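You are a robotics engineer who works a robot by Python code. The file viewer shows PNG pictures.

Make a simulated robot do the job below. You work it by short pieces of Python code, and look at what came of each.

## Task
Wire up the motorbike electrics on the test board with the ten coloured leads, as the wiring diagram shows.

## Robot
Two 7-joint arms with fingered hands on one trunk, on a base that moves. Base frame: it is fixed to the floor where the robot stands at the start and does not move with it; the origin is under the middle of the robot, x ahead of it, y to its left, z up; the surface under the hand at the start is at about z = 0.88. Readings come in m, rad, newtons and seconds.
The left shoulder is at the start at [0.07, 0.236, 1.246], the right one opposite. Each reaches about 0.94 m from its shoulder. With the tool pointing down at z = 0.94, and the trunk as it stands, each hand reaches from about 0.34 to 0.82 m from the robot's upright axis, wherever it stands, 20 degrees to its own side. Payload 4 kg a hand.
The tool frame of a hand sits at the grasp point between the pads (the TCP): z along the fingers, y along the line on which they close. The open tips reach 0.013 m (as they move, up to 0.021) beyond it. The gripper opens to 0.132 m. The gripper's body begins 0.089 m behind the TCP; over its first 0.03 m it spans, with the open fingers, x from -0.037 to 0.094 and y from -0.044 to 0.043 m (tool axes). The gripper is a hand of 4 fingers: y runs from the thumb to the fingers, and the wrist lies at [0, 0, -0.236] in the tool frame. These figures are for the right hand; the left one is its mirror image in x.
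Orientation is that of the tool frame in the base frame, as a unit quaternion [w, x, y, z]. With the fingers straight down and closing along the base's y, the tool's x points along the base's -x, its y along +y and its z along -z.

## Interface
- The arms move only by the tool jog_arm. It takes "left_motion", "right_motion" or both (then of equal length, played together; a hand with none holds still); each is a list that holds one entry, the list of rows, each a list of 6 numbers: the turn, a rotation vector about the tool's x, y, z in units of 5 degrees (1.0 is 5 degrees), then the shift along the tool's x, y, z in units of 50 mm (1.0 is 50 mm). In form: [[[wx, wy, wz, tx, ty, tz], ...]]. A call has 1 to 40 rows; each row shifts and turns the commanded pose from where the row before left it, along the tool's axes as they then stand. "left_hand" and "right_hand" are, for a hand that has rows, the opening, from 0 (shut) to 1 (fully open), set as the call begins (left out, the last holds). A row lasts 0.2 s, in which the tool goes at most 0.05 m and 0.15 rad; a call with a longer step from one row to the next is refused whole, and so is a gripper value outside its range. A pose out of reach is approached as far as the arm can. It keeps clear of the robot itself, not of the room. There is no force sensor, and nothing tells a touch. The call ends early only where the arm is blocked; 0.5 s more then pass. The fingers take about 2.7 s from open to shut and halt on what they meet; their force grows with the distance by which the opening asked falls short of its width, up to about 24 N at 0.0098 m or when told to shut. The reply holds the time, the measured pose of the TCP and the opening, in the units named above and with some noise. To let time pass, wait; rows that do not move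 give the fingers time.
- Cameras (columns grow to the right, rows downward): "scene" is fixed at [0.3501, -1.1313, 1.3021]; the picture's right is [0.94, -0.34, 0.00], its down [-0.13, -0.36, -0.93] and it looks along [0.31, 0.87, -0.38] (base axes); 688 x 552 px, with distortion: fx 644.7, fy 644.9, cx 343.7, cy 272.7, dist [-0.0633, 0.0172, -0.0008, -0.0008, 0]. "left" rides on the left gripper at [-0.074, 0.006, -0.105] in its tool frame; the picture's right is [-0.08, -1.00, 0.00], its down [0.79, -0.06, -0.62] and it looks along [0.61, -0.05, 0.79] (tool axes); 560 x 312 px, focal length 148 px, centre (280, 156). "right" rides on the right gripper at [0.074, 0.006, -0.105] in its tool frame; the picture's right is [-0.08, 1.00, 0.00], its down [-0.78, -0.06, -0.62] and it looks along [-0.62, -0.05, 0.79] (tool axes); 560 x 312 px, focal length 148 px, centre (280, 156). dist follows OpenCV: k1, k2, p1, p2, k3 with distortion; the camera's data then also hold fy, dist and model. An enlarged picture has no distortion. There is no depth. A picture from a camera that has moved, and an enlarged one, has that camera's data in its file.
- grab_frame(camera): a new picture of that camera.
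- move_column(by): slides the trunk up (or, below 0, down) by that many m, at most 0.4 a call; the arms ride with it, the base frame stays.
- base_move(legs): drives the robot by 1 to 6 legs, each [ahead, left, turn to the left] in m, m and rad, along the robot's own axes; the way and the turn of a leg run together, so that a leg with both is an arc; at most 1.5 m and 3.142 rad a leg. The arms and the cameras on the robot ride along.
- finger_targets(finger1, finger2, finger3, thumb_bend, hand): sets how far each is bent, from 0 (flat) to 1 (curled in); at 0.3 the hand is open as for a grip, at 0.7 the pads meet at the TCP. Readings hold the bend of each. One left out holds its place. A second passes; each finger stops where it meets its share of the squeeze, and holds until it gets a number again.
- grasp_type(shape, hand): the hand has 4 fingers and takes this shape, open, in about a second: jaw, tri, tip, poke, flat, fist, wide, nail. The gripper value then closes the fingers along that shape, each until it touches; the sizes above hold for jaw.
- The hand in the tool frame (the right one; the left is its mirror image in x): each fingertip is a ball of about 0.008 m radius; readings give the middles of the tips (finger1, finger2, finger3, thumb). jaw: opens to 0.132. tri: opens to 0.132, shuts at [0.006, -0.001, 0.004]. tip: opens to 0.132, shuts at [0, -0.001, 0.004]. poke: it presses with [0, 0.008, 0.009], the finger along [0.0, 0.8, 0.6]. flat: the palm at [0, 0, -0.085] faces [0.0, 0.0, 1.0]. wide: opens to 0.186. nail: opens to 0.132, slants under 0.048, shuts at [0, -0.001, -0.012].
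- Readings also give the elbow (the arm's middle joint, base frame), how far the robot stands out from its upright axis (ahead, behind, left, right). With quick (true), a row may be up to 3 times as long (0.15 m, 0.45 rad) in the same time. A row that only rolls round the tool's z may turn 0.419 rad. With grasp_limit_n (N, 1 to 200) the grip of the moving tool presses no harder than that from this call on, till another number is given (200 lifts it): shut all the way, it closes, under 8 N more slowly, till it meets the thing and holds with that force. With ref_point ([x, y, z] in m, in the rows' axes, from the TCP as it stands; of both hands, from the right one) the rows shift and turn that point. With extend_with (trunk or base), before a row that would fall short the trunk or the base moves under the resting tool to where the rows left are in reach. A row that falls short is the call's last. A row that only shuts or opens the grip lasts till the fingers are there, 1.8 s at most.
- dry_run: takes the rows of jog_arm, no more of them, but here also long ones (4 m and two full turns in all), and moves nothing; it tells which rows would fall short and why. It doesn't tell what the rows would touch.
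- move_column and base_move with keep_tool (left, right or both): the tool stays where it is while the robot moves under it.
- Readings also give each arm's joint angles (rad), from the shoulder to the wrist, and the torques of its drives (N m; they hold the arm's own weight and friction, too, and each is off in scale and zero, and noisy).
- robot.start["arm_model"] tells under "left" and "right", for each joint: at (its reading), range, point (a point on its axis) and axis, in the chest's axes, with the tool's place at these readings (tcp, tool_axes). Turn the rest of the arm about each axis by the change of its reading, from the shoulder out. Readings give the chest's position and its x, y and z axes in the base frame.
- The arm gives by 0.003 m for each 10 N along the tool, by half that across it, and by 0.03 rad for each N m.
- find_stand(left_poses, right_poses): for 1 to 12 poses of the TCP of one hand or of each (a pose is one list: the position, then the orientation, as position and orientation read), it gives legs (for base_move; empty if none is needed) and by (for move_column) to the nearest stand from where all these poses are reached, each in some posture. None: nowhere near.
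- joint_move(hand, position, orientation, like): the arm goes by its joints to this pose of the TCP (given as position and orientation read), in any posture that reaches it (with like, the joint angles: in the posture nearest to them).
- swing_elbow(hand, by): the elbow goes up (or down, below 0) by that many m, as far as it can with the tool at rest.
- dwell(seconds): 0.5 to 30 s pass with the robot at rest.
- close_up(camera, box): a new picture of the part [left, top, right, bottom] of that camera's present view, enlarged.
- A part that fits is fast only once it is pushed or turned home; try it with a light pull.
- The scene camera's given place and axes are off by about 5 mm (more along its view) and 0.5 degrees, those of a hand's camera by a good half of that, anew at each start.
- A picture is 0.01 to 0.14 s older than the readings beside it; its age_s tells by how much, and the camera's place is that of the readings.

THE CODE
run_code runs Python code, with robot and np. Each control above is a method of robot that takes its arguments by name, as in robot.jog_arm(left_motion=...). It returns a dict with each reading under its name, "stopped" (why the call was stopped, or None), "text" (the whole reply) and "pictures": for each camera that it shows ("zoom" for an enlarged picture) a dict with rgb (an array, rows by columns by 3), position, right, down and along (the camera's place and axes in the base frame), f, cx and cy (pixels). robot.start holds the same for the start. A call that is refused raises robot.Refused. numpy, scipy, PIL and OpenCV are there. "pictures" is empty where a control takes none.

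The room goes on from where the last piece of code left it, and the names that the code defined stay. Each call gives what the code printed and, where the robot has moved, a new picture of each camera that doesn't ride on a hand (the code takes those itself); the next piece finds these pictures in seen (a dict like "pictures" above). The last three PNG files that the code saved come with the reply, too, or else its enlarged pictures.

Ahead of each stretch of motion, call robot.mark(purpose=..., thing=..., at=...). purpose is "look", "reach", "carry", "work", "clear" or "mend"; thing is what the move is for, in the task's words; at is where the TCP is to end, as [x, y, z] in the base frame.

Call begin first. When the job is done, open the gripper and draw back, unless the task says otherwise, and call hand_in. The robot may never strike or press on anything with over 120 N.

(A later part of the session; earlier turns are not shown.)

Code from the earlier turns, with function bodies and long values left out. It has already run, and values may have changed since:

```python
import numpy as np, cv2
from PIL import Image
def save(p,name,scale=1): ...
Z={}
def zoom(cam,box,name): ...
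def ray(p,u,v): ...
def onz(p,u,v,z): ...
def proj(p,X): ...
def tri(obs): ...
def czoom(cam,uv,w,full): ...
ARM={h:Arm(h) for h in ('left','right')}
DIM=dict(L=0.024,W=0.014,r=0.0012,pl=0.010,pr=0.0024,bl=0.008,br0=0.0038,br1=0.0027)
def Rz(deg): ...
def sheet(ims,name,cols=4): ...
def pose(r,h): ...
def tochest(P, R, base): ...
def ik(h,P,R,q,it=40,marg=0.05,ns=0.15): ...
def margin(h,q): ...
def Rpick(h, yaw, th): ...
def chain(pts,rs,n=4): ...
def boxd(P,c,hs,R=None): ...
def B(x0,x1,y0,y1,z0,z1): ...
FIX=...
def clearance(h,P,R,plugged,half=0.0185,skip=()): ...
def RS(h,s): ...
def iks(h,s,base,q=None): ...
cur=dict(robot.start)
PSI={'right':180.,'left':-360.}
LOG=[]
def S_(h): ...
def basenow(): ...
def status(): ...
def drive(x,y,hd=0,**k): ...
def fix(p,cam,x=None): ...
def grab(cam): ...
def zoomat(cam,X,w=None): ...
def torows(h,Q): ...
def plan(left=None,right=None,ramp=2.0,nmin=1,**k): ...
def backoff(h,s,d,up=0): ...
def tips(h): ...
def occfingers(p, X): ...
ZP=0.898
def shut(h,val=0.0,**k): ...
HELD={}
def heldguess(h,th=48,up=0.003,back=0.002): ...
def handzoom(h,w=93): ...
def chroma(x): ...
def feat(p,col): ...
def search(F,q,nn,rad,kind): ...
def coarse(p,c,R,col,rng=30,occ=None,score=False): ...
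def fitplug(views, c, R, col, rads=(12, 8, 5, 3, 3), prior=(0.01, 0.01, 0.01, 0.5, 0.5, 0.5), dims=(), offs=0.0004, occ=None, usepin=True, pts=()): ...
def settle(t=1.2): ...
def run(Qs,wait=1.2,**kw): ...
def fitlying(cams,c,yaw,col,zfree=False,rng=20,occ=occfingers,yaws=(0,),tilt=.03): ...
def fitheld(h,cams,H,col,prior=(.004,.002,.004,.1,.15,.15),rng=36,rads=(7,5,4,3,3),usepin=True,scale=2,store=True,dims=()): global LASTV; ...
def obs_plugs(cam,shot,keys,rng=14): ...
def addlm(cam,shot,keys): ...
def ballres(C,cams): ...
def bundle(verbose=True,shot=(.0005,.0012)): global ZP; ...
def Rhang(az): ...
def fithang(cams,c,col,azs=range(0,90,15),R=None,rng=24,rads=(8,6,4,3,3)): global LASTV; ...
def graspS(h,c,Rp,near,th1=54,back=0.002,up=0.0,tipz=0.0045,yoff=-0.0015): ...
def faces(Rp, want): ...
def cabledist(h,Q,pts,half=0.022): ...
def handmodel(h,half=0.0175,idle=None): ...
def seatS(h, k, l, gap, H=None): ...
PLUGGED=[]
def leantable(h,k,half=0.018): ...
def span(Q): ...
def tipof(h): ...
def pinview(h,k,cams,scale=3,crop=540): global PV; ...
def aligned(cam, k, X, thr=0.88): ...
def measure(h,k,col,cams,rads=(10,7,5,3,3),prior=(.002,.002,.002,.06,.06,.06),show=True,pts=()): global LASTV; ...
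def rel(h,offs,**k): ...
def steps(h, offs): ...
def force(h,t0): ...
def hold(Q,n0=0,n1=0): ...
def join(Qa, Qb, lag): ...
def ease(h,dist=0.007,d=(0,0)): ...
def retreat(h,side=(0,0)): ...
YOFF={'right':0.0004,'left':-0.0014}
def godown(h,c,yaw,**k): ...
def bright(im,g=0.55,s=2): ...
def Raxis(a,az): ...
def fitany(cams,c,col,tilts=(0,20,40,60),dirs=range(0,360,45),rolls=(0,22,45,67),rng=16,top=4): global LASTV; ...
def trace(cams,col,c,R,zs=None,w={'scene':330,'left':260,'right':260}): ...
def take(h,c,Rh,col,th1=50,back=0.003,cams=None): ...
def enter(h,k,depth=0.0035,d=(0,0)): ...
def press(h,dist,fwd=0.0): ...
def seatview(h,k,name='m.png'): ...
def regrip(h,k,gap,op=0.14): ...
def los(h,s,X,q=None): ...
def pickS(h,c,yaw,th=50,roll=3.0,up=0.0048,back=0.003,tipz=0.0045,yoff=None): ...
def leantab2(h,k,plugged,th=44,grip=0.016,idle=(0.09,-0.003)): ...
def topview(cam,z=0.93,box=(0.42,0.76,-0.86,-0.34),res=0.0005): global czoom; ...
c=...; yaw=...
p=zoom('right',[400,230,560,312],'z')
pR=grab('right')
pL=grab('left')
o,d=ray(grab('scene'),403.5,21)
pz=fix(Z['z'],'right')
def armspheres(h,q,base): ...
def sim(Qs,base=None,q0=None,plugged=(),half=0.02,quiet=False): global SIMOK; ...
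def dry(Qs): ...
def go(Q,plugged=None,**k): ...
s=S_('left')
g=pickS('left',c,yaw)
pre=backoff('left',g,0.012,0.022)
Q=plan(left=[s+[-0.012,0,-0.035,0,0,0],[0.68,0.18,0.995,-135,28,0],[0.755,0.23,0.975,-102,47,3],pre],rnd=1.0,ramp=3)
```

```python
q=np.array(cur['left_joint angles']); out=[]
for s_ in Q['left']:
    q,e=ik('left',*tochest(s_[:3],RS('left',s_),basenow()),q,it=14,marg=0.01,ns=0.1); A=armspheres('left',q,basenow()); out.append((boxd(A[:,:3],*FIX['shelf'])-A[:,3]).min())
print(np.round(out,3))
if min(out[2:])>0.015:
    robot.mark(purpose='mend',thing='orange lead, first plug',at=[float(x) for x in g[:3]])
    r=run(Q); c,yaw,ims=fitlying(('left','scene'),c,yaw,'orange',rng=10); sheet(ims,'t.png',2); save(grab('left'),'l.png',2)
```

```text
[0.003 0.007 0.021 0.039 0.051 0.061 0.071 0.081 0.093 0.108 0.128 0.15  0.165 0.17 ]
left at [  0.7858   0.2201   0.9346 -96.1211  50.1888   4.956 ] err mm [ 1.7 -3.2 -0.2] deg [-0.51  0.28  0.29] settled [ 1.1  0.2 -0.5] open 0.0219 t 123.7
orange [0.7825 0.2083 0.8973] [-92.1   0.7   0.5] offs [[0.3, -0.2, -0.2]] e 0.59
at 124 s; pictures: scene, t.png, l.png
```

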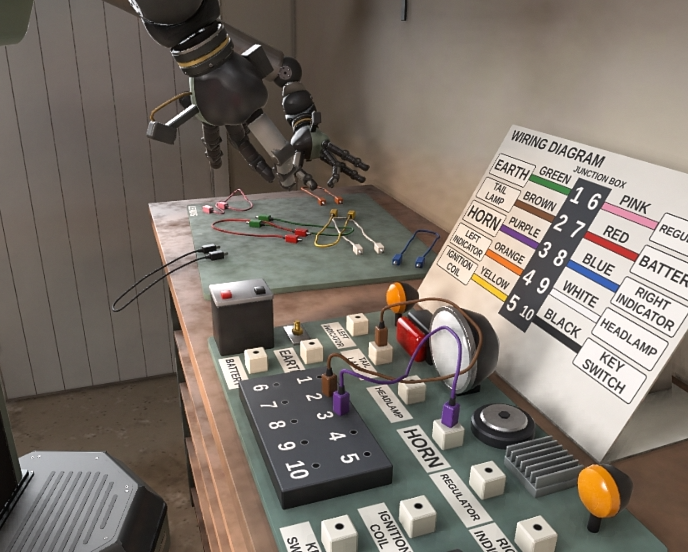

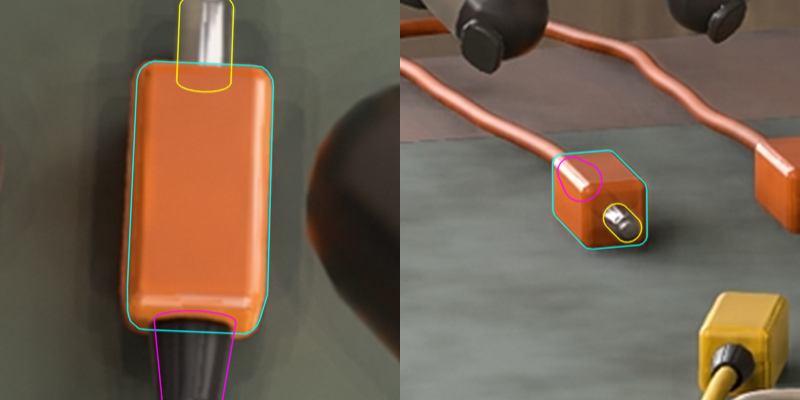

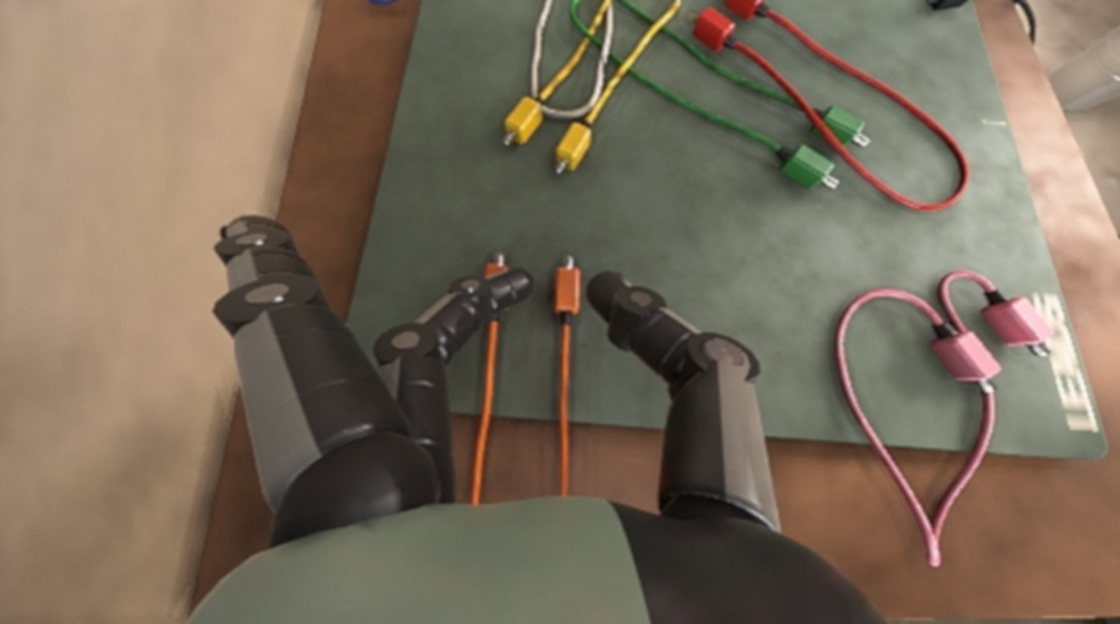

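```python
YOFF['left']=-0.0006
def pick(h,c,yaw,col,up=0.0040,**k):
    g=pickS(h,np.r_[c[:2],ZP],yaw+360*np.round((PSI[h]-yaw)/360),up=up,**k); t0=np.array(cur[h+'_joint torques'])
    robot.mark(purpose='reach',thing=col+' lead, first plug',at=[float(x) for x in g[:3]])
    run(plan(**{h:[backoff(h,g,0.002,0.010),g]},v=0.012,rnd=0.3,ramp=1.5),wait=0.6); hts=(tips(h)[:,2]-(ZP-DIM['W']/2))*1000; print('tips above mat mm',hts.round(1),'force',force(h,t0))
    c2,y2,ims=fitlying((h,),np.r_[c[:2],ZP],yaw,col,rng=10); P,R=pose(cur,h); m=P+R@[0,YOFF[h],0.0045]; e=Rz(y2).T@(m-c2)*1000; print('pinch from the plug centre (along, across, up)',e.round(1))
    return e,ims
def close(h,col,cams,ims,th=50):
    shut(h,0.0); settle(0.5); ims+=fitheld(h,cams,heldguess(h,th,0.0045,0.003),col); sheet(ims,'t.png',3)
e,ims=pick('left',c,yaw,'orange')
if abs(e[1])<2.5 and e[2]<5.6 and -5.5<e[0]<0: close('left','orange',('left','scene'),ims)
else: sheet(ims,'t.png',1)
```

```text
left at [  0.7817   0.2157   0.9042 -95.7267  49.7321   4.7164] err mm [-1.5  1.  -0. ] deg [-0.06 -0.17  0.06] settled [0.  1.5 0.1] open 0.0219 t 125.0
tips above mat mm [43.7 11.6  9.6  9. ] force [ 1.5 -0.  -2.1]
orange [0.7812 0.2093 0.8976] [-92.    0.3  -0.1] offs [] e 0.58
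pinch from the plug centre (along, across, up) [-3.  -0.2  3.7]
left open 0.0085 tips [[0.0003, 0.0115, 0.005], [-0.0005, -0.0133, 0.0028]] t 126.1
orange left c [0.783  0.209  0.8978] axis [-0.0279 -0.9975 -0.0653] | in tool mm [0.5 0.4 8.3] pitch 53.7 side 0.3 offs [[0.1, -0.1, -0.2]] e 0.52 []
at 126 s; pictures: scene, t.png
```

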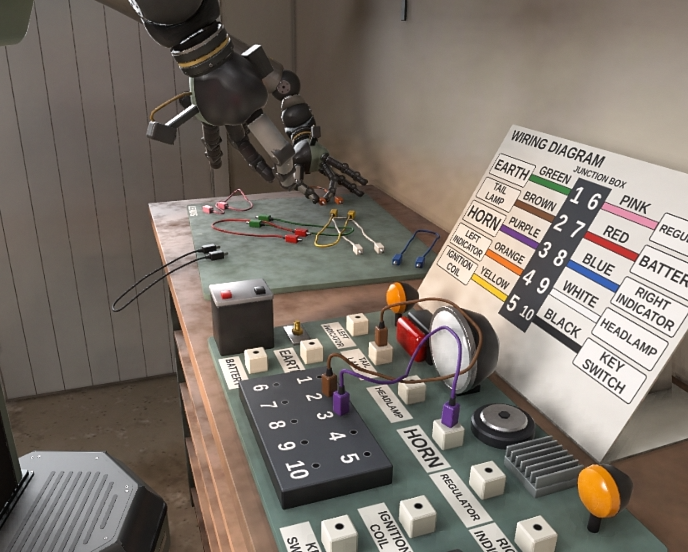

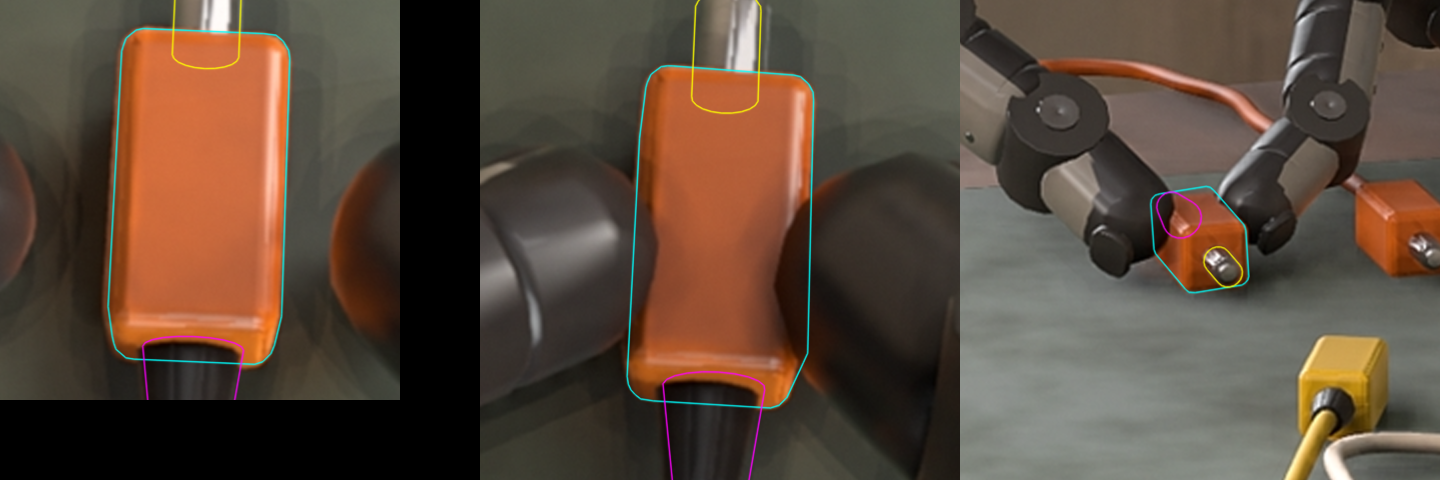

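```python
robot.mark(purpose='carry',thing='orange lead',at=[0.60,-0.15,1.28])
s=S_('left')
Q=plan(left=[s+[0,0,0.03,0,0,0],[0.67,0.19,1.07,-95,42,0],[0.66,0.18,1.325,-95,35,0]],v=0.03,rnd=1.3,ramp=3)
if go(Q,wait=1.0): save(grab('left'),'l.png',2); save(zoomat('scene',np.array([0.66,0.2,1.05]),300),'z.png')
```

```text
left rows 19 joint margin min 0.06 end 0.07 | hand -0.001 mat at 0 | arm 0.048 shelf at 14 q [ 1.77  1.04 -1.34  1.78 -1.4   0.5   2.7 ]
arm-arm 0.497 at 12, end 0.520
dry ok
left at [  0.6602   0.1803   1.3232 -94.8109  34.9447  -0.1672] err mm [ 0.2  0.3 -1.8] deg [ 0.19 -0.06 -0.17] settled [ 0.8  1.1 -0.9] open 0.0096 t 130.9
at 132 s; pictures: scene, l.png, z.png
```

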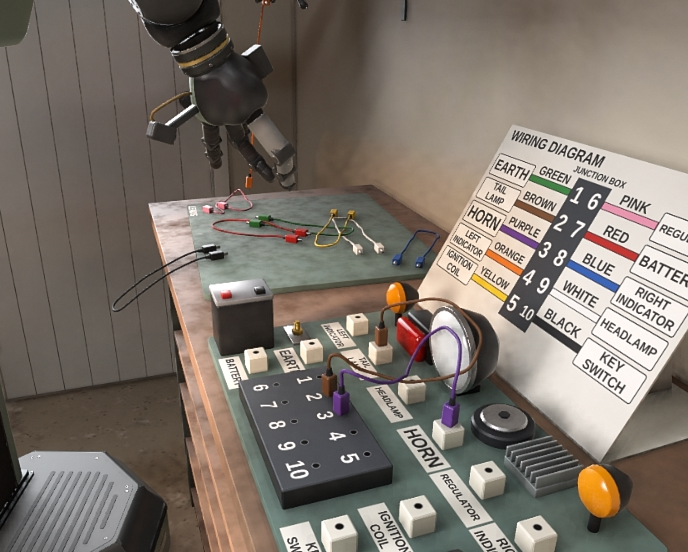

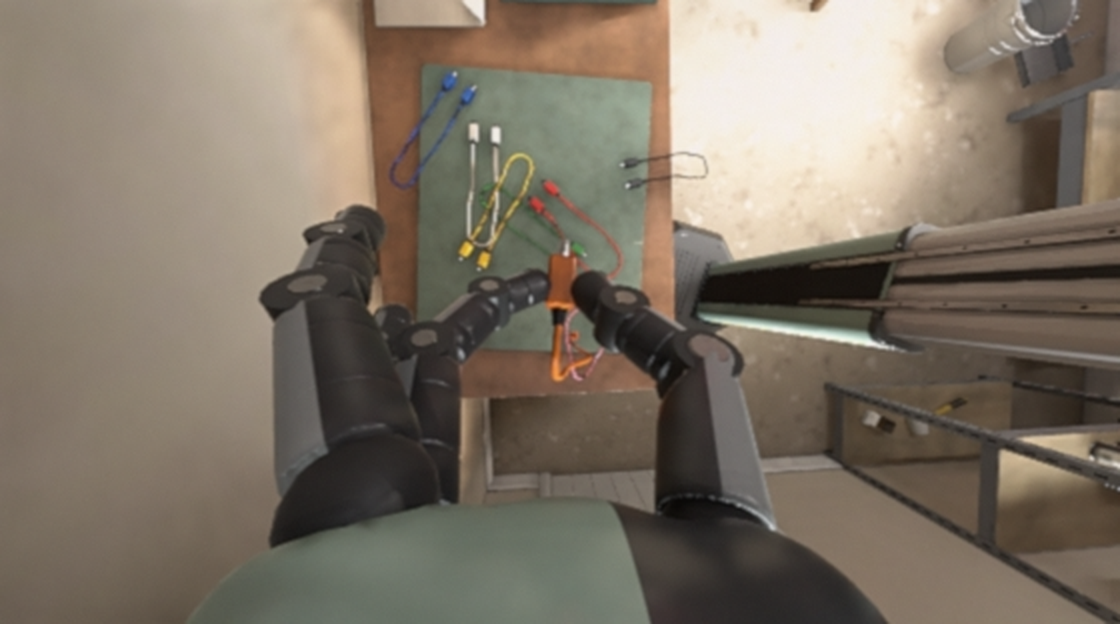

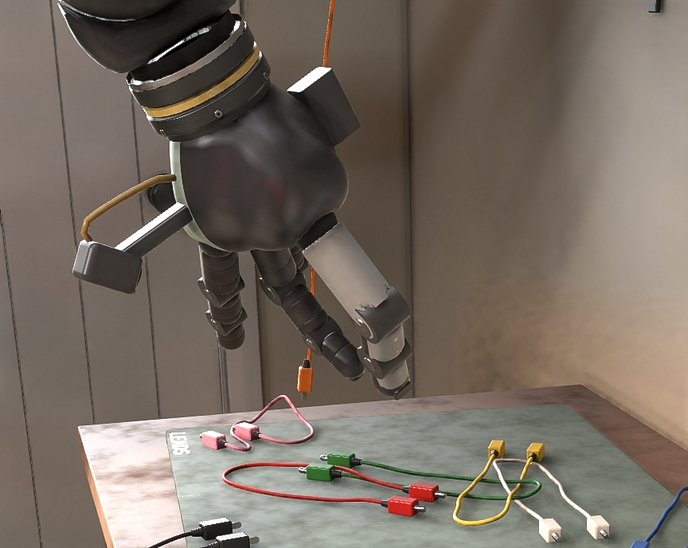

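```python
r=drive(0.03,-0.42,0); settle(0.3); status()
s=S_('left')
Q=plan(left=[[0.575,-0.14,1.32,-150,12,0],[0.575,-0.135,1.273,-205,0,0]],right=[[0.58,-0.45,1.12,235,-34,0],[0.585,-0.32,1.06,250,-36,0]],v=0.04,rnd=1.5,ramp=3); sim(Q); dry(Q)
```

```text
t 137.9 base [0.0253, -0.4357, 0.003] chest [0.0341, -0.4323, 1.4262]
left [  0.5723  -0.2247   1.3242 -76.8275  34.9318  -0.0214] open 0.0096 q [ 1.87  1.06 -1.46  1.8  -1.33  0.54  2.74]
right [  0.6292  -0.8282   1.1195 215.3864 -29.9542  -0.1432] open 0.0244 q [ 1.78  1.28 -1.94  1.71 -0.87  0.13 -0.15]
left rows 21 joint margin min 0.02 end 0.14 | hand 0.106 shelf at 10 | arm 0.102 shelf at 10 q [ 2.36  0.67 -2.31  1.68 -1.33  0.57  0.41]
right rows 21 joint margin min 0.52 end 0.65 | hand 0.089 bat at 20 | arm 0.192 bat at 21 q [ 1.35  0.35 -1.62  1.62 -0.81 -0.19 -0.09]
arm-arm 0.139 at 21, end 0.139
dry ok
at 138 s; pictures: scene
```

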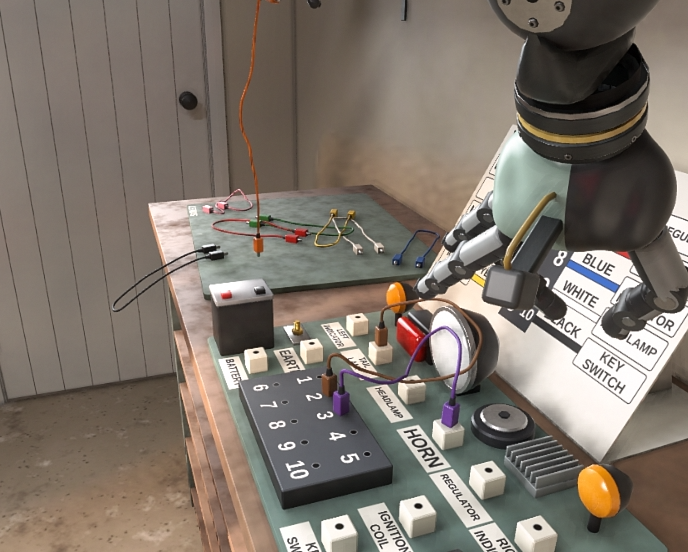

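```python
def findplug(col,cams,c0,w={'scene':200,'left':160,'right':160}):
    obs=[]
    for k in cams:
        p=zoomat(k,c0,w[k]); F=feat(p,col)[...,0]; dist=np.linalg.norm(c0-p['position']); r_=0.0055*p['f']/dist
        ker=cv2.getStructuringElement(cv2.MORPH_ELLIPSE,(int(2*r_)|1,)*2); G=cv2.GaussianBlur(cv2.morphologyEx(F,cv2.MORPH_OPEN,ker),(0,0),r_*1.2)
        v,u=np.unravel_index(G.argmax(),G.shape); obs.append((p,u,v))
    c,e=tri(obs); print('found',c,np.round(e,4)); return c
c=findplug('orange',('scene','right'),np.array([0.56,-0.19,0.95]))
c,Rh,ims=fitany(('scene','right'),c,'orange',tilts=(0,15,30)); sheet(ims,'t.png',2)
```

```text
found [ 0.2577 -1.649   1.5173] [0.0308 0.0308]
[([0.47, 0.02, -0.88], 0.22), ([0.49, 0.25, -0.83], 0.22), ([0.4, -0.3, -0.87], 0.16), ([0.38, 0.43, -0.82], 0.12)]
orange c [ 0.2424 -1.7328  1.5598] axis [ 0.3797  0.4277 -0.8203] tilt 35 to az 48 face az 11 tip z over mat 651.1 offs [[0.0, 0.0, 0.0]] e 0.12
at 141 s; pictures: t.png
```

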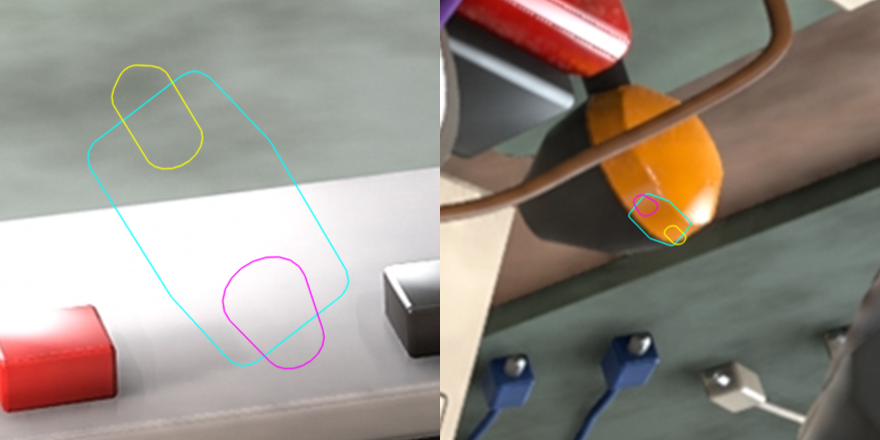

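```python
p=zoomat('scene',np.array([0.565,-0.195,0.95]),114); save(p,'z.png'); save(grab('left'),'l.png',2)
F=feat(p,'orange')[...,0]; print(proj(p,np.array([[0.565,-0.195,z] for z in(0.93,0.95,0.97)])))
```

```text
[[346.8285 344.9479]
 [344.2973 273.8686]
 [341.7279 201.7159]]
at 141 s; pictures: z.png, l.png
```

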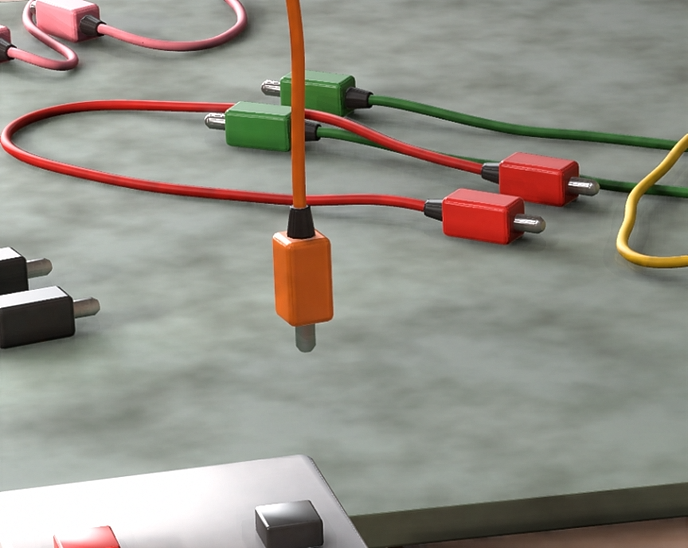

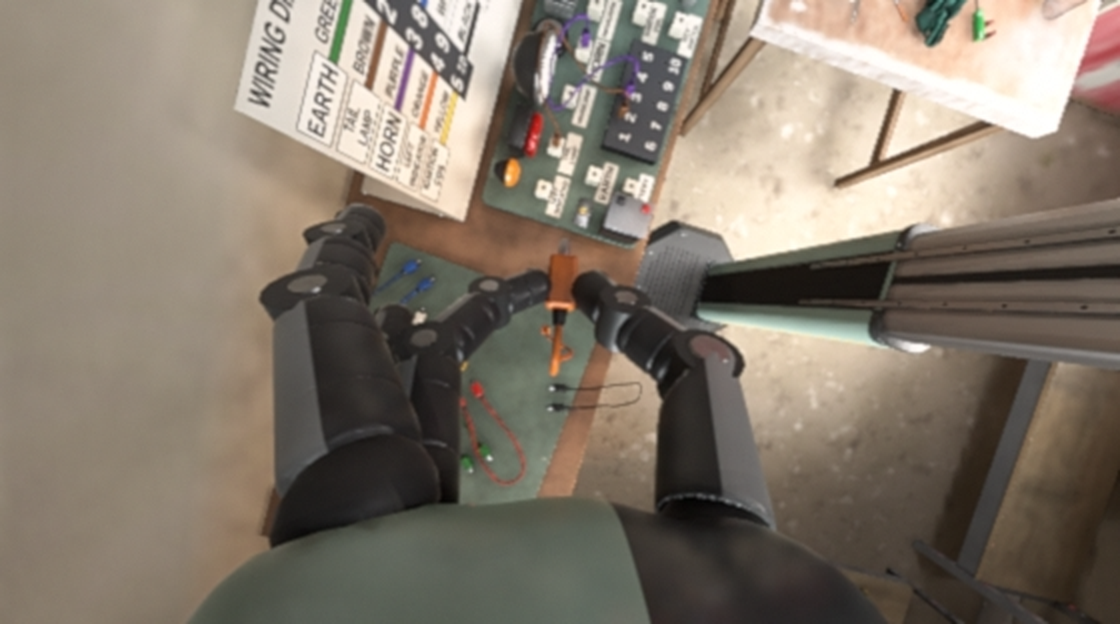

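```python
Q=plan(left=[[0.575,-0.18,1.315,-150,20,0],[0.575,-0.15,1.30,-205,10,0],[0.575,-0.15,1.271,-205,10,0]],right=[[0.58,-0.47,1.12,235,-34,0],[0.585,-0.33,1.06,250,-36,0]],v=0.04,rnd=1.0,ramp=3)
if go(Q,wait=2):
    save(zoomat('scene',np.array([0.60,-0.16,0.95]),200),'z.png'); save(grab('right'),'r.png',2)
```

```text
left rows 20 joint margin min 0.01 end 0.11 | hand 0.082 shelf at 12 | arm 0.080 shelf at 12 q [ 2.34  0.43 -2.45  1.51 -1.33  0.78  0.35]
right rows 20 joint margin min 0.52 end 0.66 | hand 0.084 bat at 20 | arm 0.193 bat at 20 q [ 1.35  0.37 -1.62  1.64 -0.81 -0.19 -0.1 ]
arm-arm 0.132 at 20, end 0.132
dry ok
left at [   0.573    -0.1488    1.2711 -204.838    10.0797    0.0614] err mm [-2.   1.2  0.1] deg [0.16 0.08 0.06] settled [-0.7  0.4 -0.1] open 0.0097 t 145.7
right at [  0.5845  -0.327    1.0582 250.2705 -35.9588   0.1192] err mm [-0.5  3.  -1.8] deg [0.27 0.04 0.12] settled [ 0.6 -0.7 -1.3] open 0.0244 t 145.7
at 146 s; pictures: scene, z.png, r.png
```

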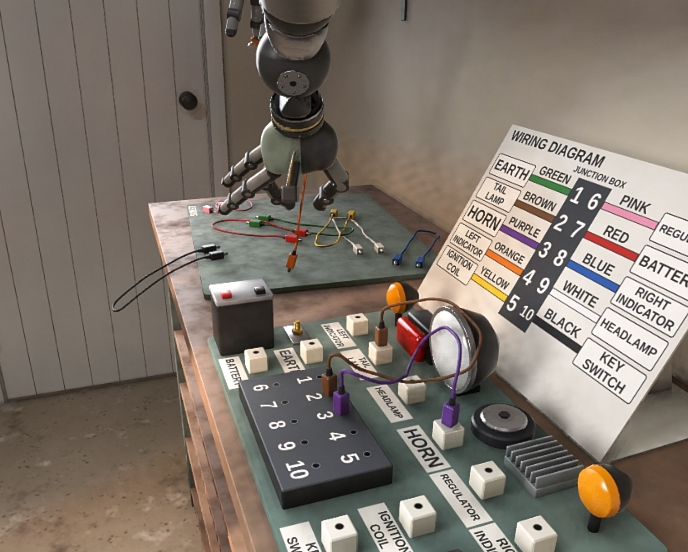

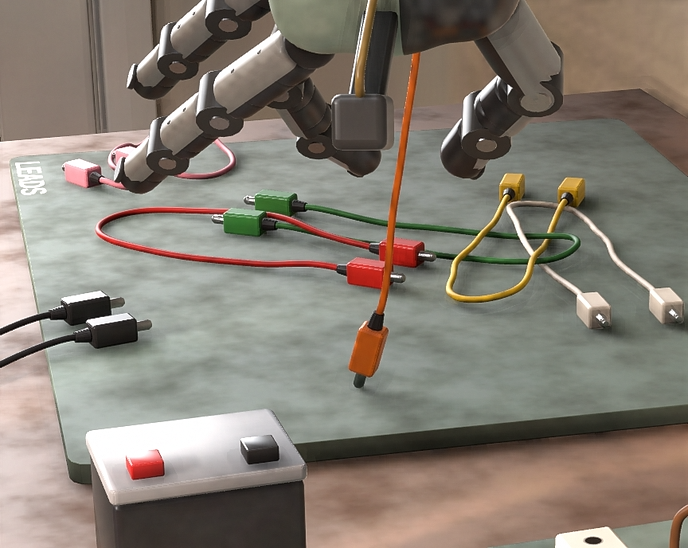

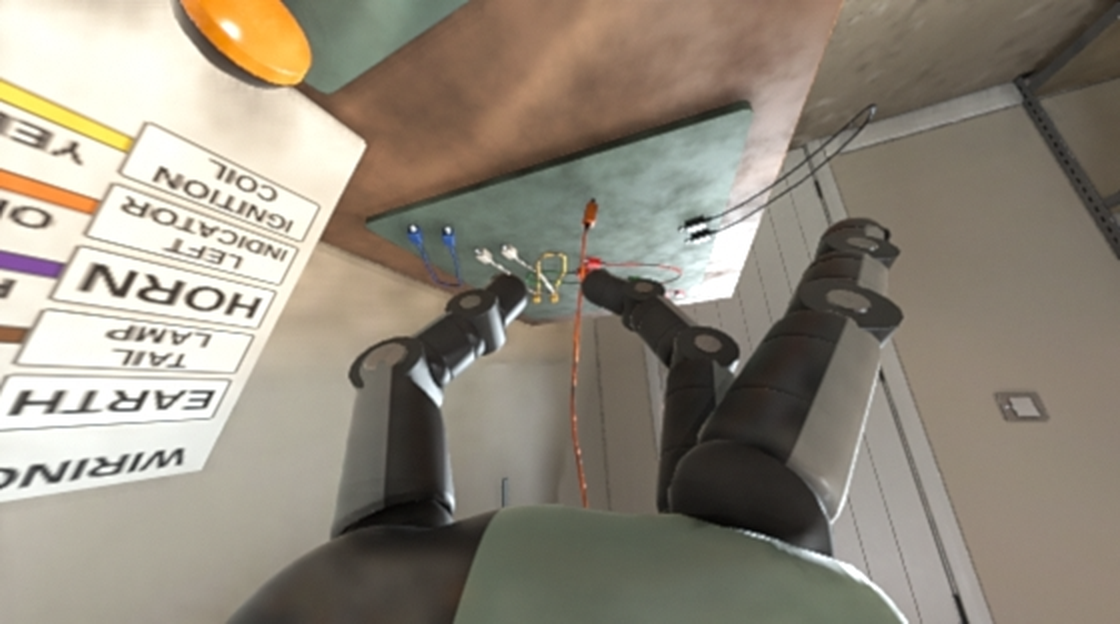

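```python
c,e=tri([(grab('scene'),292,260),(grab('right'),295.5,106.5)]); print(c,e)
c,Rh,ims=fitany(('scene','right','left'),c,'orange',tilts=(0,15,30)); sheet(ims,'t.png',3)
def options(h,c,Rh,wants,th1=52):
    for want in wants:
        Rp=faces(Rh,want); g=graspS(h,c,Rp,want,th1=th1,yoff=YOFF[h],back=0.003); m,q=iks(h,g,basenow()); print(want,g.round(3),clearance(h,g[:3],RS(h,g),[]),round(m,2))
options('right',c,Rh,(200,250,290))
```

```text
[ 0.6057 -0.1768  0.9185] [np.float64(0.0011049443624599317), np.float64(0.0011049443624598697)]
[([-0.18, 0.26, -0.95], 0.56), ([-0.21, 0.2, -0.96], 0.51), ([-0.25, 0.12, -0.96], 0.47), ([-0.24, 0.14, -0.96], 0.47)]
orange c [ 0.6093 -0.165   0.9124] axis [-0.2431  0.1369 -0.9603] tilt 16 to az 151 face az 60 tip z over mat 0.6 offs [[-0.3, 0.0, -0.1], [-0.2, 0.1, -0.0]] e 0.47
200 [  0.61   -0.168   0.919 227.95  -36.132 -20.21 ] (np.float64(0.009906046785017485), 'mat') 0.14
250 [  0.61   -0.168   0.919 227.95  -36.132 -20.21 ] (np.float64(0.009906046785017485), 'mat') 0.14
290 [  0.613  -0.167   0.918 330.073 -54.201  -0.194] (np.float64(0.012379459260004826), 'diag') -1
at 146 s; pictures: t.png
```

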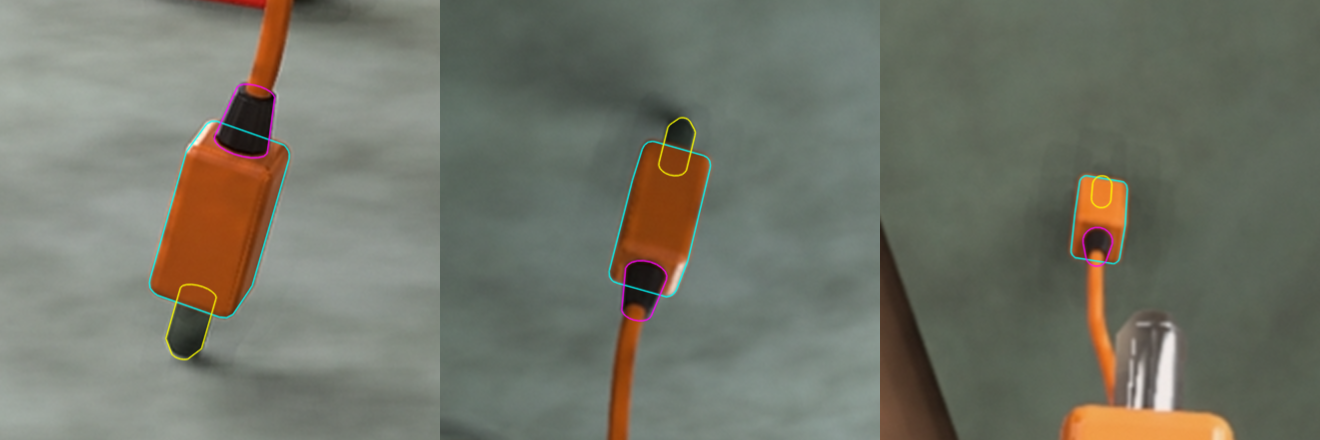

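```python
def approach(h,c,Rh,want,col,th1=52,via=(),cams=None,far=0.075,**k):
    Rp=faces(Rh,want); g=graspS(h,c,Rp,want,th1=th1,yoff=YOFF[h],back=0.003)
    robot.mark(purpose='reach',thing=col+' lead, second plug',at=[float(x) for x in g[:3]])
    pre=g.copy(); pre[:3]+=Rp[:,2]*0.028+[0,0,0.008]; p2=g.copy(); p2[:3]+=Rp[:,2]*far+[0,0,0.045]
    Q=plan(**{h:list(via)+[p2,pre]},rnd=1.0,v=0.03,ramp=2.5)
    if go(Q,wait=0.6,**{h+'_hand':0.2}):
        c,Rh,ims=fithang(cams or (h,'scene','left' if h=='right' else 'right'),c,col,R=Rp,rng=10); sheet(ims,'t.png',3)
    return c,Rh
c,Rh=approach('right',c,Rh,240,'orange')
```

```text
right rows 9 joint margin min 0.31 end 0.31 | hand 0.015 bat at 6 | arm 0.078 bat at 9 q [ 1.1  -0.09 -1.7   0.88 -0.58  0.04 -0.09]
arm-arm 0.126 at 9, end 0.126
dry ok
right at [  0.5966  -0.1942   0.9289 227.9007 -36.212  -20.1802] err mm [ 0.7 -1.5  2.3] deg [-0.05 -0.08  0.03] settled [ 2.  -0.5  0.6] open 0.0276 t 149.1
tri [ 0.6083 -0.1651  0.9124] [0.0004 0.0004 0.0007]
[(59, np.float64(0.39))]
orange c [ 0.6091 -0.1645  0.9126] axis [-0.2114  0.123  -0.9696] az -121.2 offs [[-0.2, -0.0, -0.2], [-0.2, -0.1, -0.0]] e 0.39
at 149 s; pictures: scene, t.png
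```

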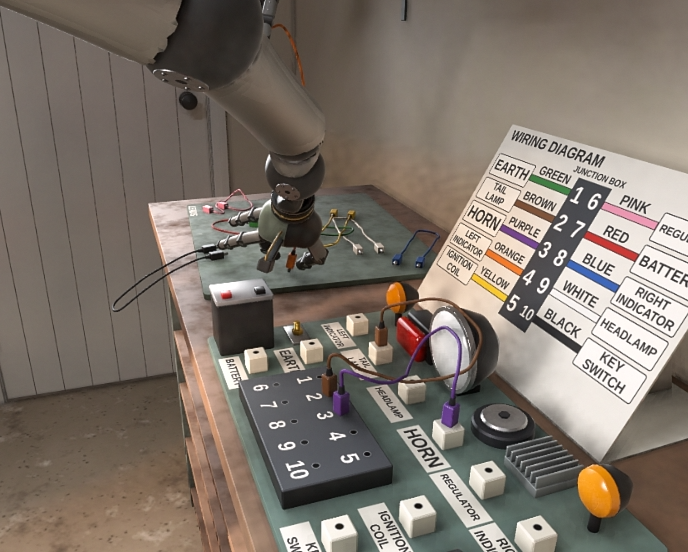

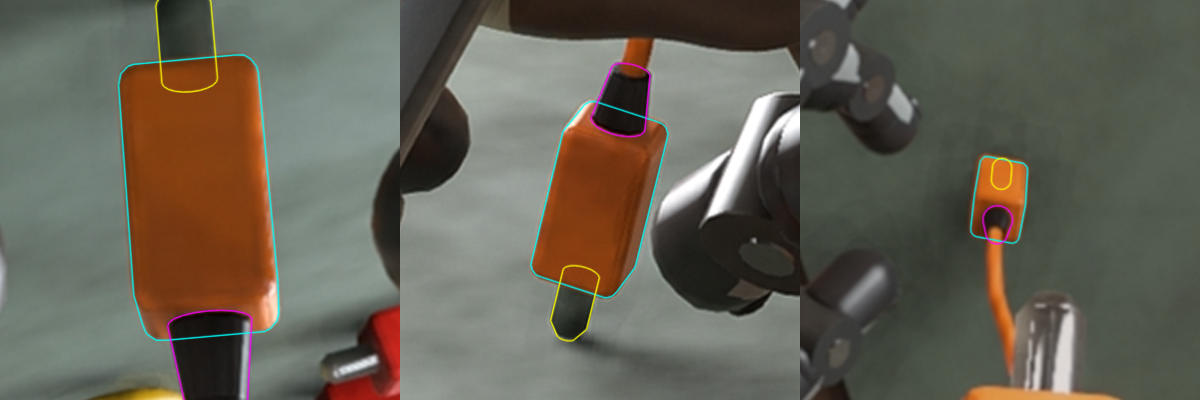

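```python
def take(h,c,Rh,col,th1=52,back=0.003,cams=None):
    cams=cams or (h,'scene','left' if h=='right' else 'right')
    g=graspS(h,c,Rh,PSI[h],th1=th1,yoff=YOFF[h],back=back); Q=plan(**{h:[g]},v=0.012,ramp=1.5)
    if not go(Q,wait=0.6): return
    c2,R2,ims=fithang(cams,c,col,R=Rh,rng=0,rads=(10,7,4,3)); P,R=pose(cur,h)
    want=np.array([0,YOFF[h],0.0045])+Rpick(h,0,th1).T@[back,0,0]; err=R.T@(c2-P)-want; print('plug off the aim, tool mm',(err*1000).round(1))
    if np.abs(err).max()<0.0024:
        shut(h,0.04); settle(0.5); ims+=fitheld(h,cams,(R.T@(c2-P),R.T@R2),col,rng=24)
    sheet(ims,'t.png',len(cams))
take('right',c,Rh,'orange')
ims=fitheld('left',('left','scene'),HELD['left'],'orange',rng=24); sheet(ims,'t2.png',2)
leantable('right','4'); leantable('left','LIND')
```

```text
right rows 4 joint margin min 0.18 end 0.18 | hand 0.011 mat at 4 | arm 0.079 bat at 0 q [ 1.11 -0.22 -1.78  0.71 -0.53  0.09 -0.05]
arm-arm 0.101 at 4, end 0.101
dry ok
right at [  0.6075  -0.1679   0.9183 227.9108 -36.1677 -17.7613] err mm [-1.9 -0.  -0.6] deg [-0.12  0.24 -0.08] settled [-1.1  0.7  0.4] open 0.0276 t 150.6
[(60, np.float64(0.55))]
orange c [ 0.6079 -0.1636  0.9117] axis [-0.2095  0.131  -0.969 ] az -120.2 offs [[1.2, -0.3, 0.1], [0.1, -0.1, 0.0]] e 0.55
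plug off the aim, tool mm [-0.8 -0.2  0.9]
right open 0.0114 tips [[-0.0006, 0.0112, 0.0042], [0.0003, -0.0128, 0.0029]] t 152.6
orange right c [ 0.6087 -0.1642  0.9121] axis [-0.1994  0.1115 -0.9736] | in tool mm [ 0.6 -0.5  7.4] pitch 52.0 side -1.1 offs [[0.7, -0.1, 0.3], [0.1, -0.1, 0.0]] e 0.51 []
orange left c [ 0.5726 -0.1472  1.2625] axis [-0.6765  0.3007 -0.6723] | in tool mm [0.3 0.1 9.3] pitch 52.3 side 0.5 offs [[-0.3, 0.1, -0.2]] e 0.45 []
right 4 80:7jb 90:8jb 100:10 110:10 120:8jb 130:7jb 140:7jb 150:7jb 160:3p3 170:-2p3 180:-8p3 190:-10p3 200:-13p3 210:-10p3 220:-5p3 230:1p3 240:7p3
left LIND 80:-16li 90:-12li 100:-8li 110:-2li 120:5li 130:1sEARTH 140:3sEARTH 150:-10bat 160:-14bat 170:-14bat 180:-13bat 190:-12pTAIL 200:-16pTAIL 210:-11pTAIL 220:-9tail 230:-20tail 240:-16tail
at 153 s; pictures: scene, t.png, t2.png
```

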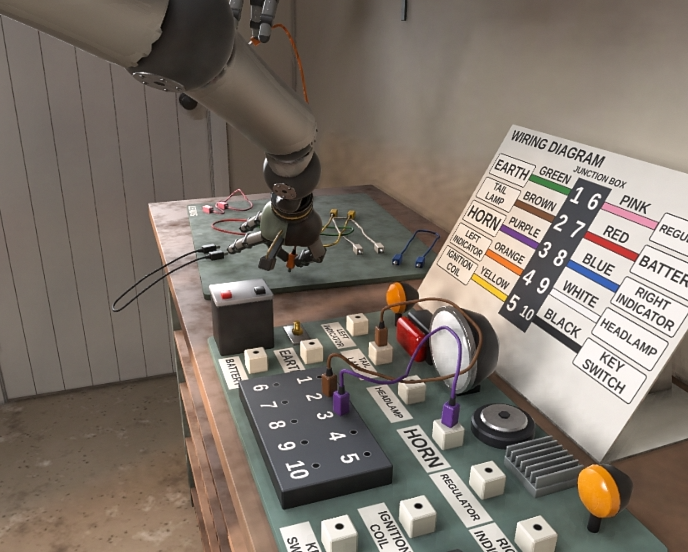

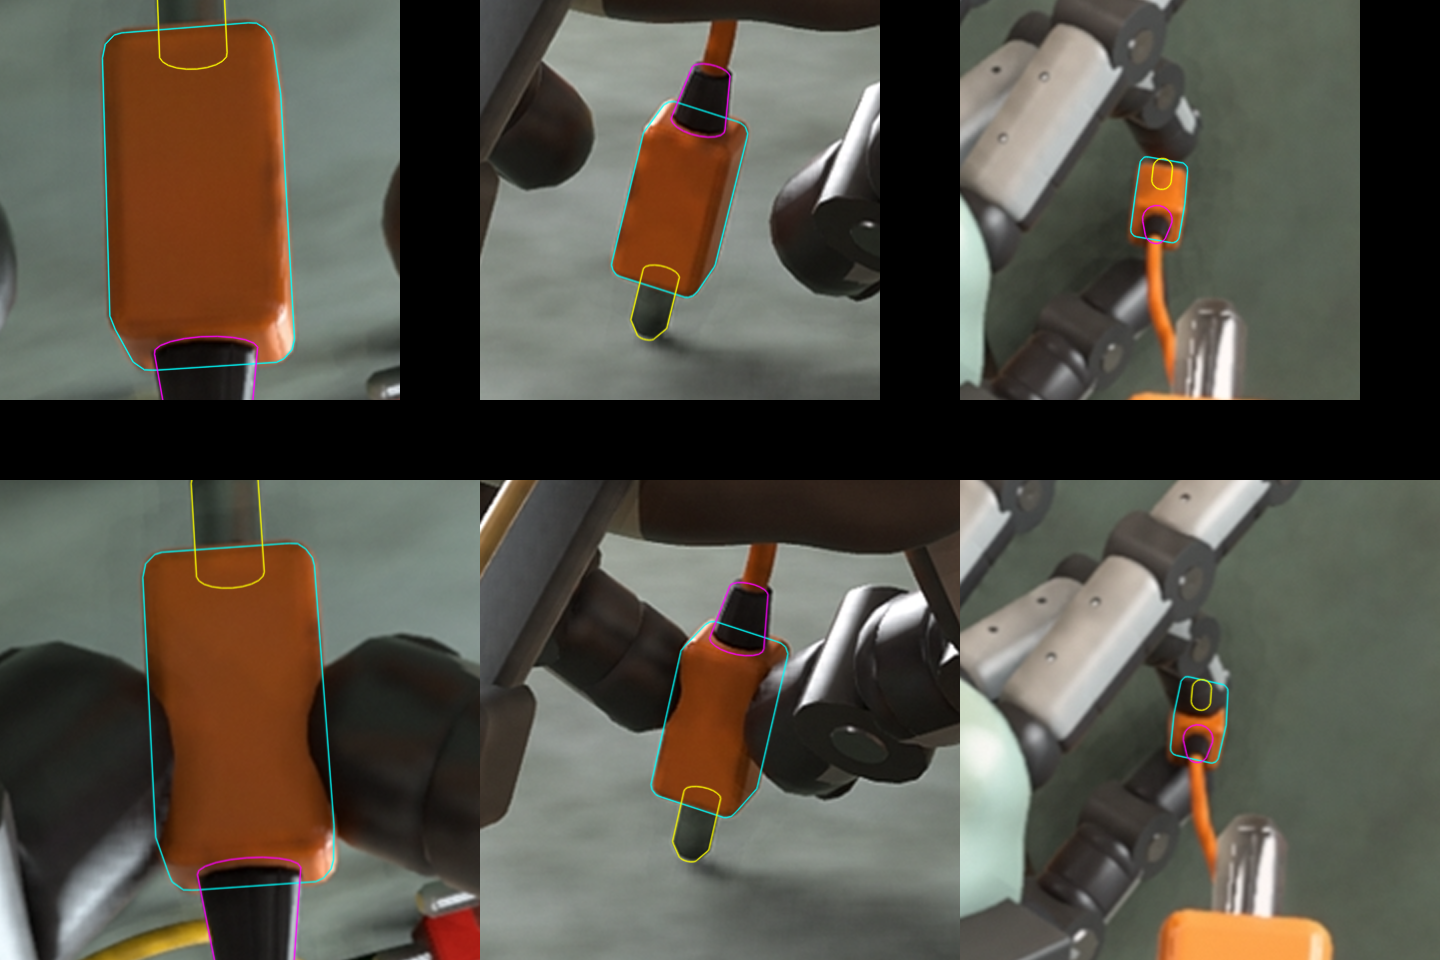

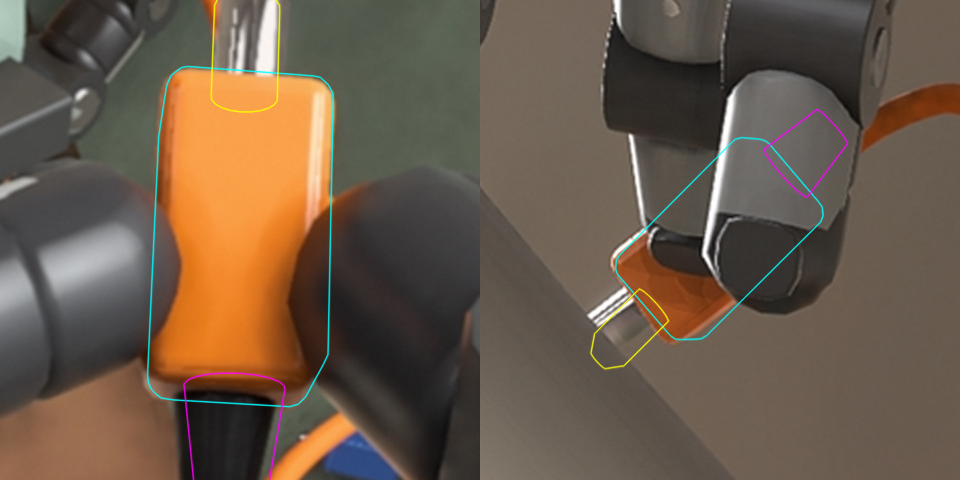

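```python
ims=fitheld('left',('left','scene'),HELD['left'],'orange',rng=0,prior=(.003,.002,.003,.1,.4,.15),rads=(14,12,9,6,4,3)); sheet(ims,'t2.png',2)
hov=seatS('right','4',118,0.016); s=S_('right')
robot.mark(purpose='carry',thing='orange lead to junction box socket 4',at=[float(x) for x in seatS('right','4',118,0)[:3]])
Q=plan(right=[s+[0,0,0.06,0,0,0],[0.59,-0.25,1.08,235,-37,-5],[0.55,-0.52,1.10,240,-38,0],backoff('right',hov,0.015,0.08),hov],left=[[0.58,-0.17,1.25,-210,0,0],[0.60,-0.30,1.19,-225,-28,0],[0.60,-0.41,1.09,-233,-42,0]],rnd=1.2,v=0.04,ramp=3)
span(Q)
if go(Q): measure('right','4','orange',('right','scene','left'),rads=(14,10,7,5,3,3),prior=(.002,.002,.002,.06,.1,.06)); save(grab('left'),'l.png',2)
```

```text
orange left c [ 0.5726 -0.1472  1.2624] axis [-0.6808  0.3048 -0.666 ] | in tool mm [0.3 0.1 9.4] pitch 51.9 side 0.4 offs [[-0.3, 0.1, -0.2]] e 0.43 []
span [0.35 0.34 0.31 0.28 0.24 0.2  0.17 0.16 0.16 0.16 0.17 0.18 0.19 0.21 0.23 0.25 0.27 0.28 0.28 0.27 0.27]
left rows 20 joint margin min 0.08 end 0.57 | hand 0.095 bat at 20 | arm 0.113 shelf at 0 q [ 1.45  0.74 -1.77  1.94 -0.6  -0.31  0.08]
right rows 20 joint margin min 0.18 end 0.74 | hand 0.010 mat at 0 | arm 0.090 bat at 0 q [ 1.01  1.11 -1.59  1.78 -0.54  0.05 -0.61]
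arm-arm 0.019 at 7, end 0.174
dry ok
left at [   0.6011   -0.411     1.0878 -233.1815  -41.7372   -0.2765] err mm [ 1.1 -1.  -2.2] deg [-0.18  0.26 -0.28] settled [ 2.2  2.5 -0.8] open 0.01 t 157.6
right at [  0.539   -0.6451   0.9468 243.5543 -38.3175  -0.9622] err mm [ 1.4 -0.1 -4.3] deg [ 0.28 -0.32  0.38] settled [-0.8  0.1 -1.9] open 0.011 t 157.6
   right hole 0.97 [-0.2  0.9  1.3]
   scene hole 0.94 [-0.1  0.  -0. ]
right 4 tip-hole mm [1.  0.5 2.1] axis [-0.05  -0.067 -0.996] gap 11.9 | in tool [-1.1 -0.2  8.6] pitch 46.9 side 0.2 e 0.60
at 158 s; pictures: scene, t2.png, m.png, l.png
```

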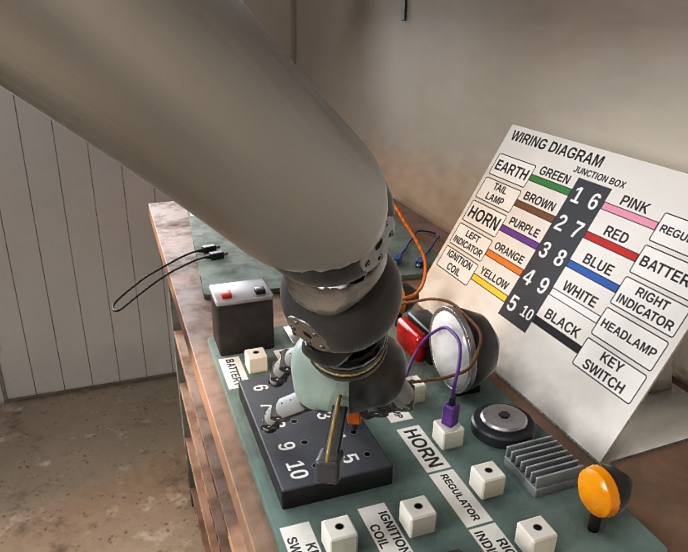

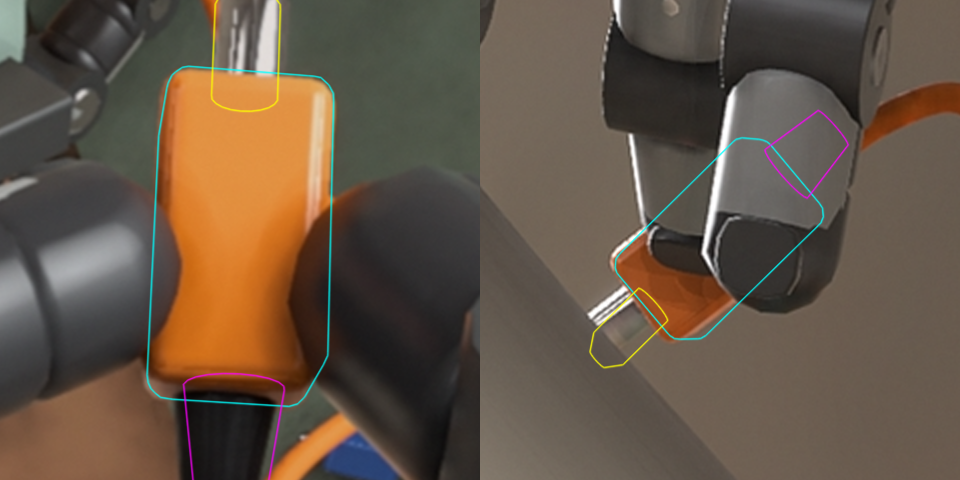

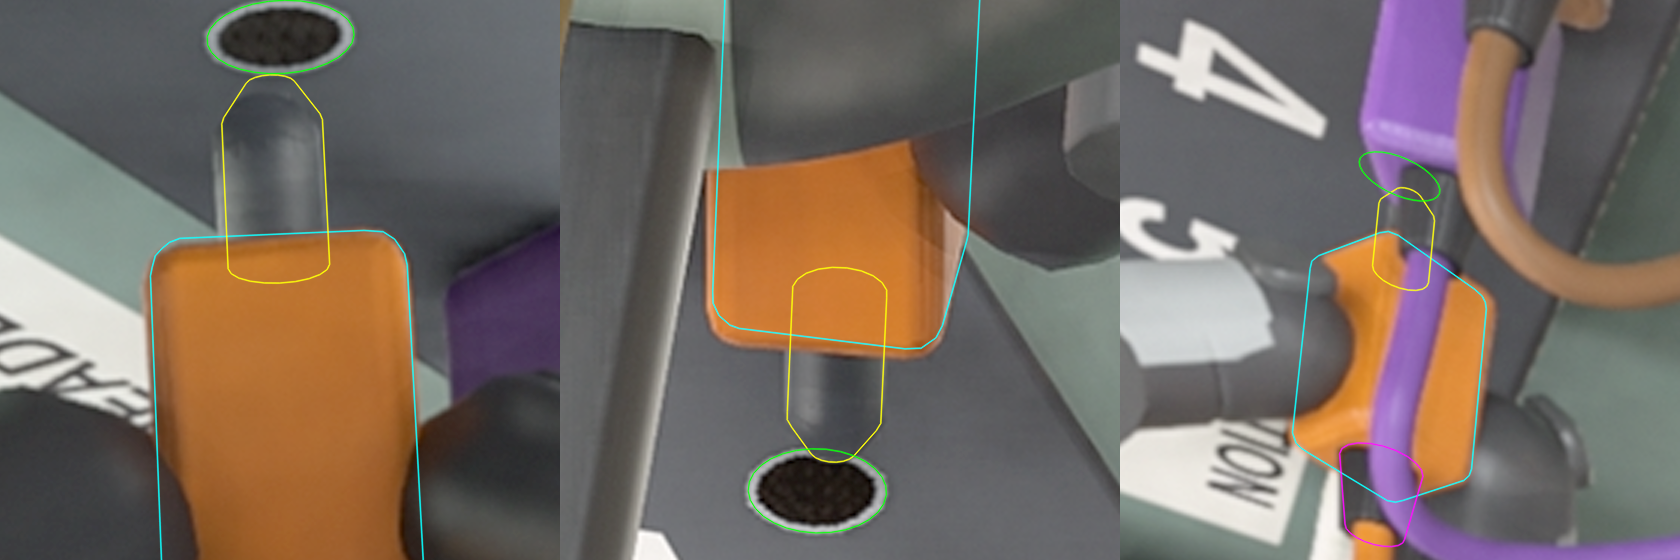

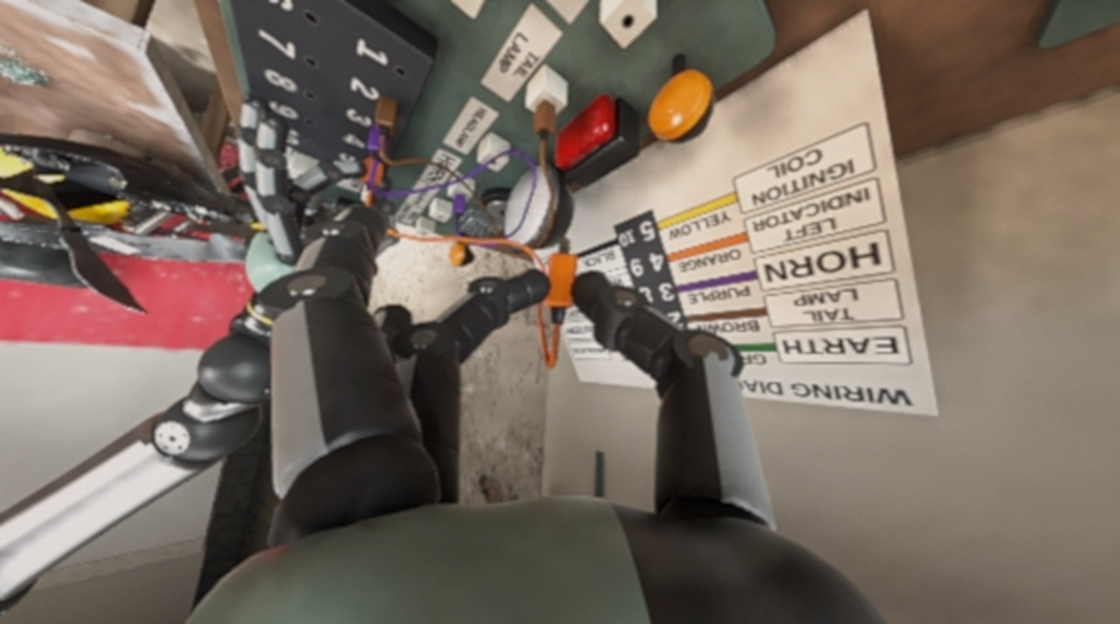

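```python
import inspect
status()
```

```text
t 157.6 base [0.0252, -0.4359, 0.003] chest [0.0335, -0.4346, 1.4294]
left [   0.6011   -0.411     1.0878 -233.1815  -41.7372   -0.2765] open 0.01 q [ 1.73  0.65 -2.14  1.97 -0.37 -0.27  0.22]
right [  0.539   -0.6451   0.9468 243.5543 -38.3175  -0.9622] open 0.011 q [ 1.32  1.08 -2.03  1.79 -0.34  0.08 -0.52]
at 158 s; pictures: none, as the robot has not moved
```

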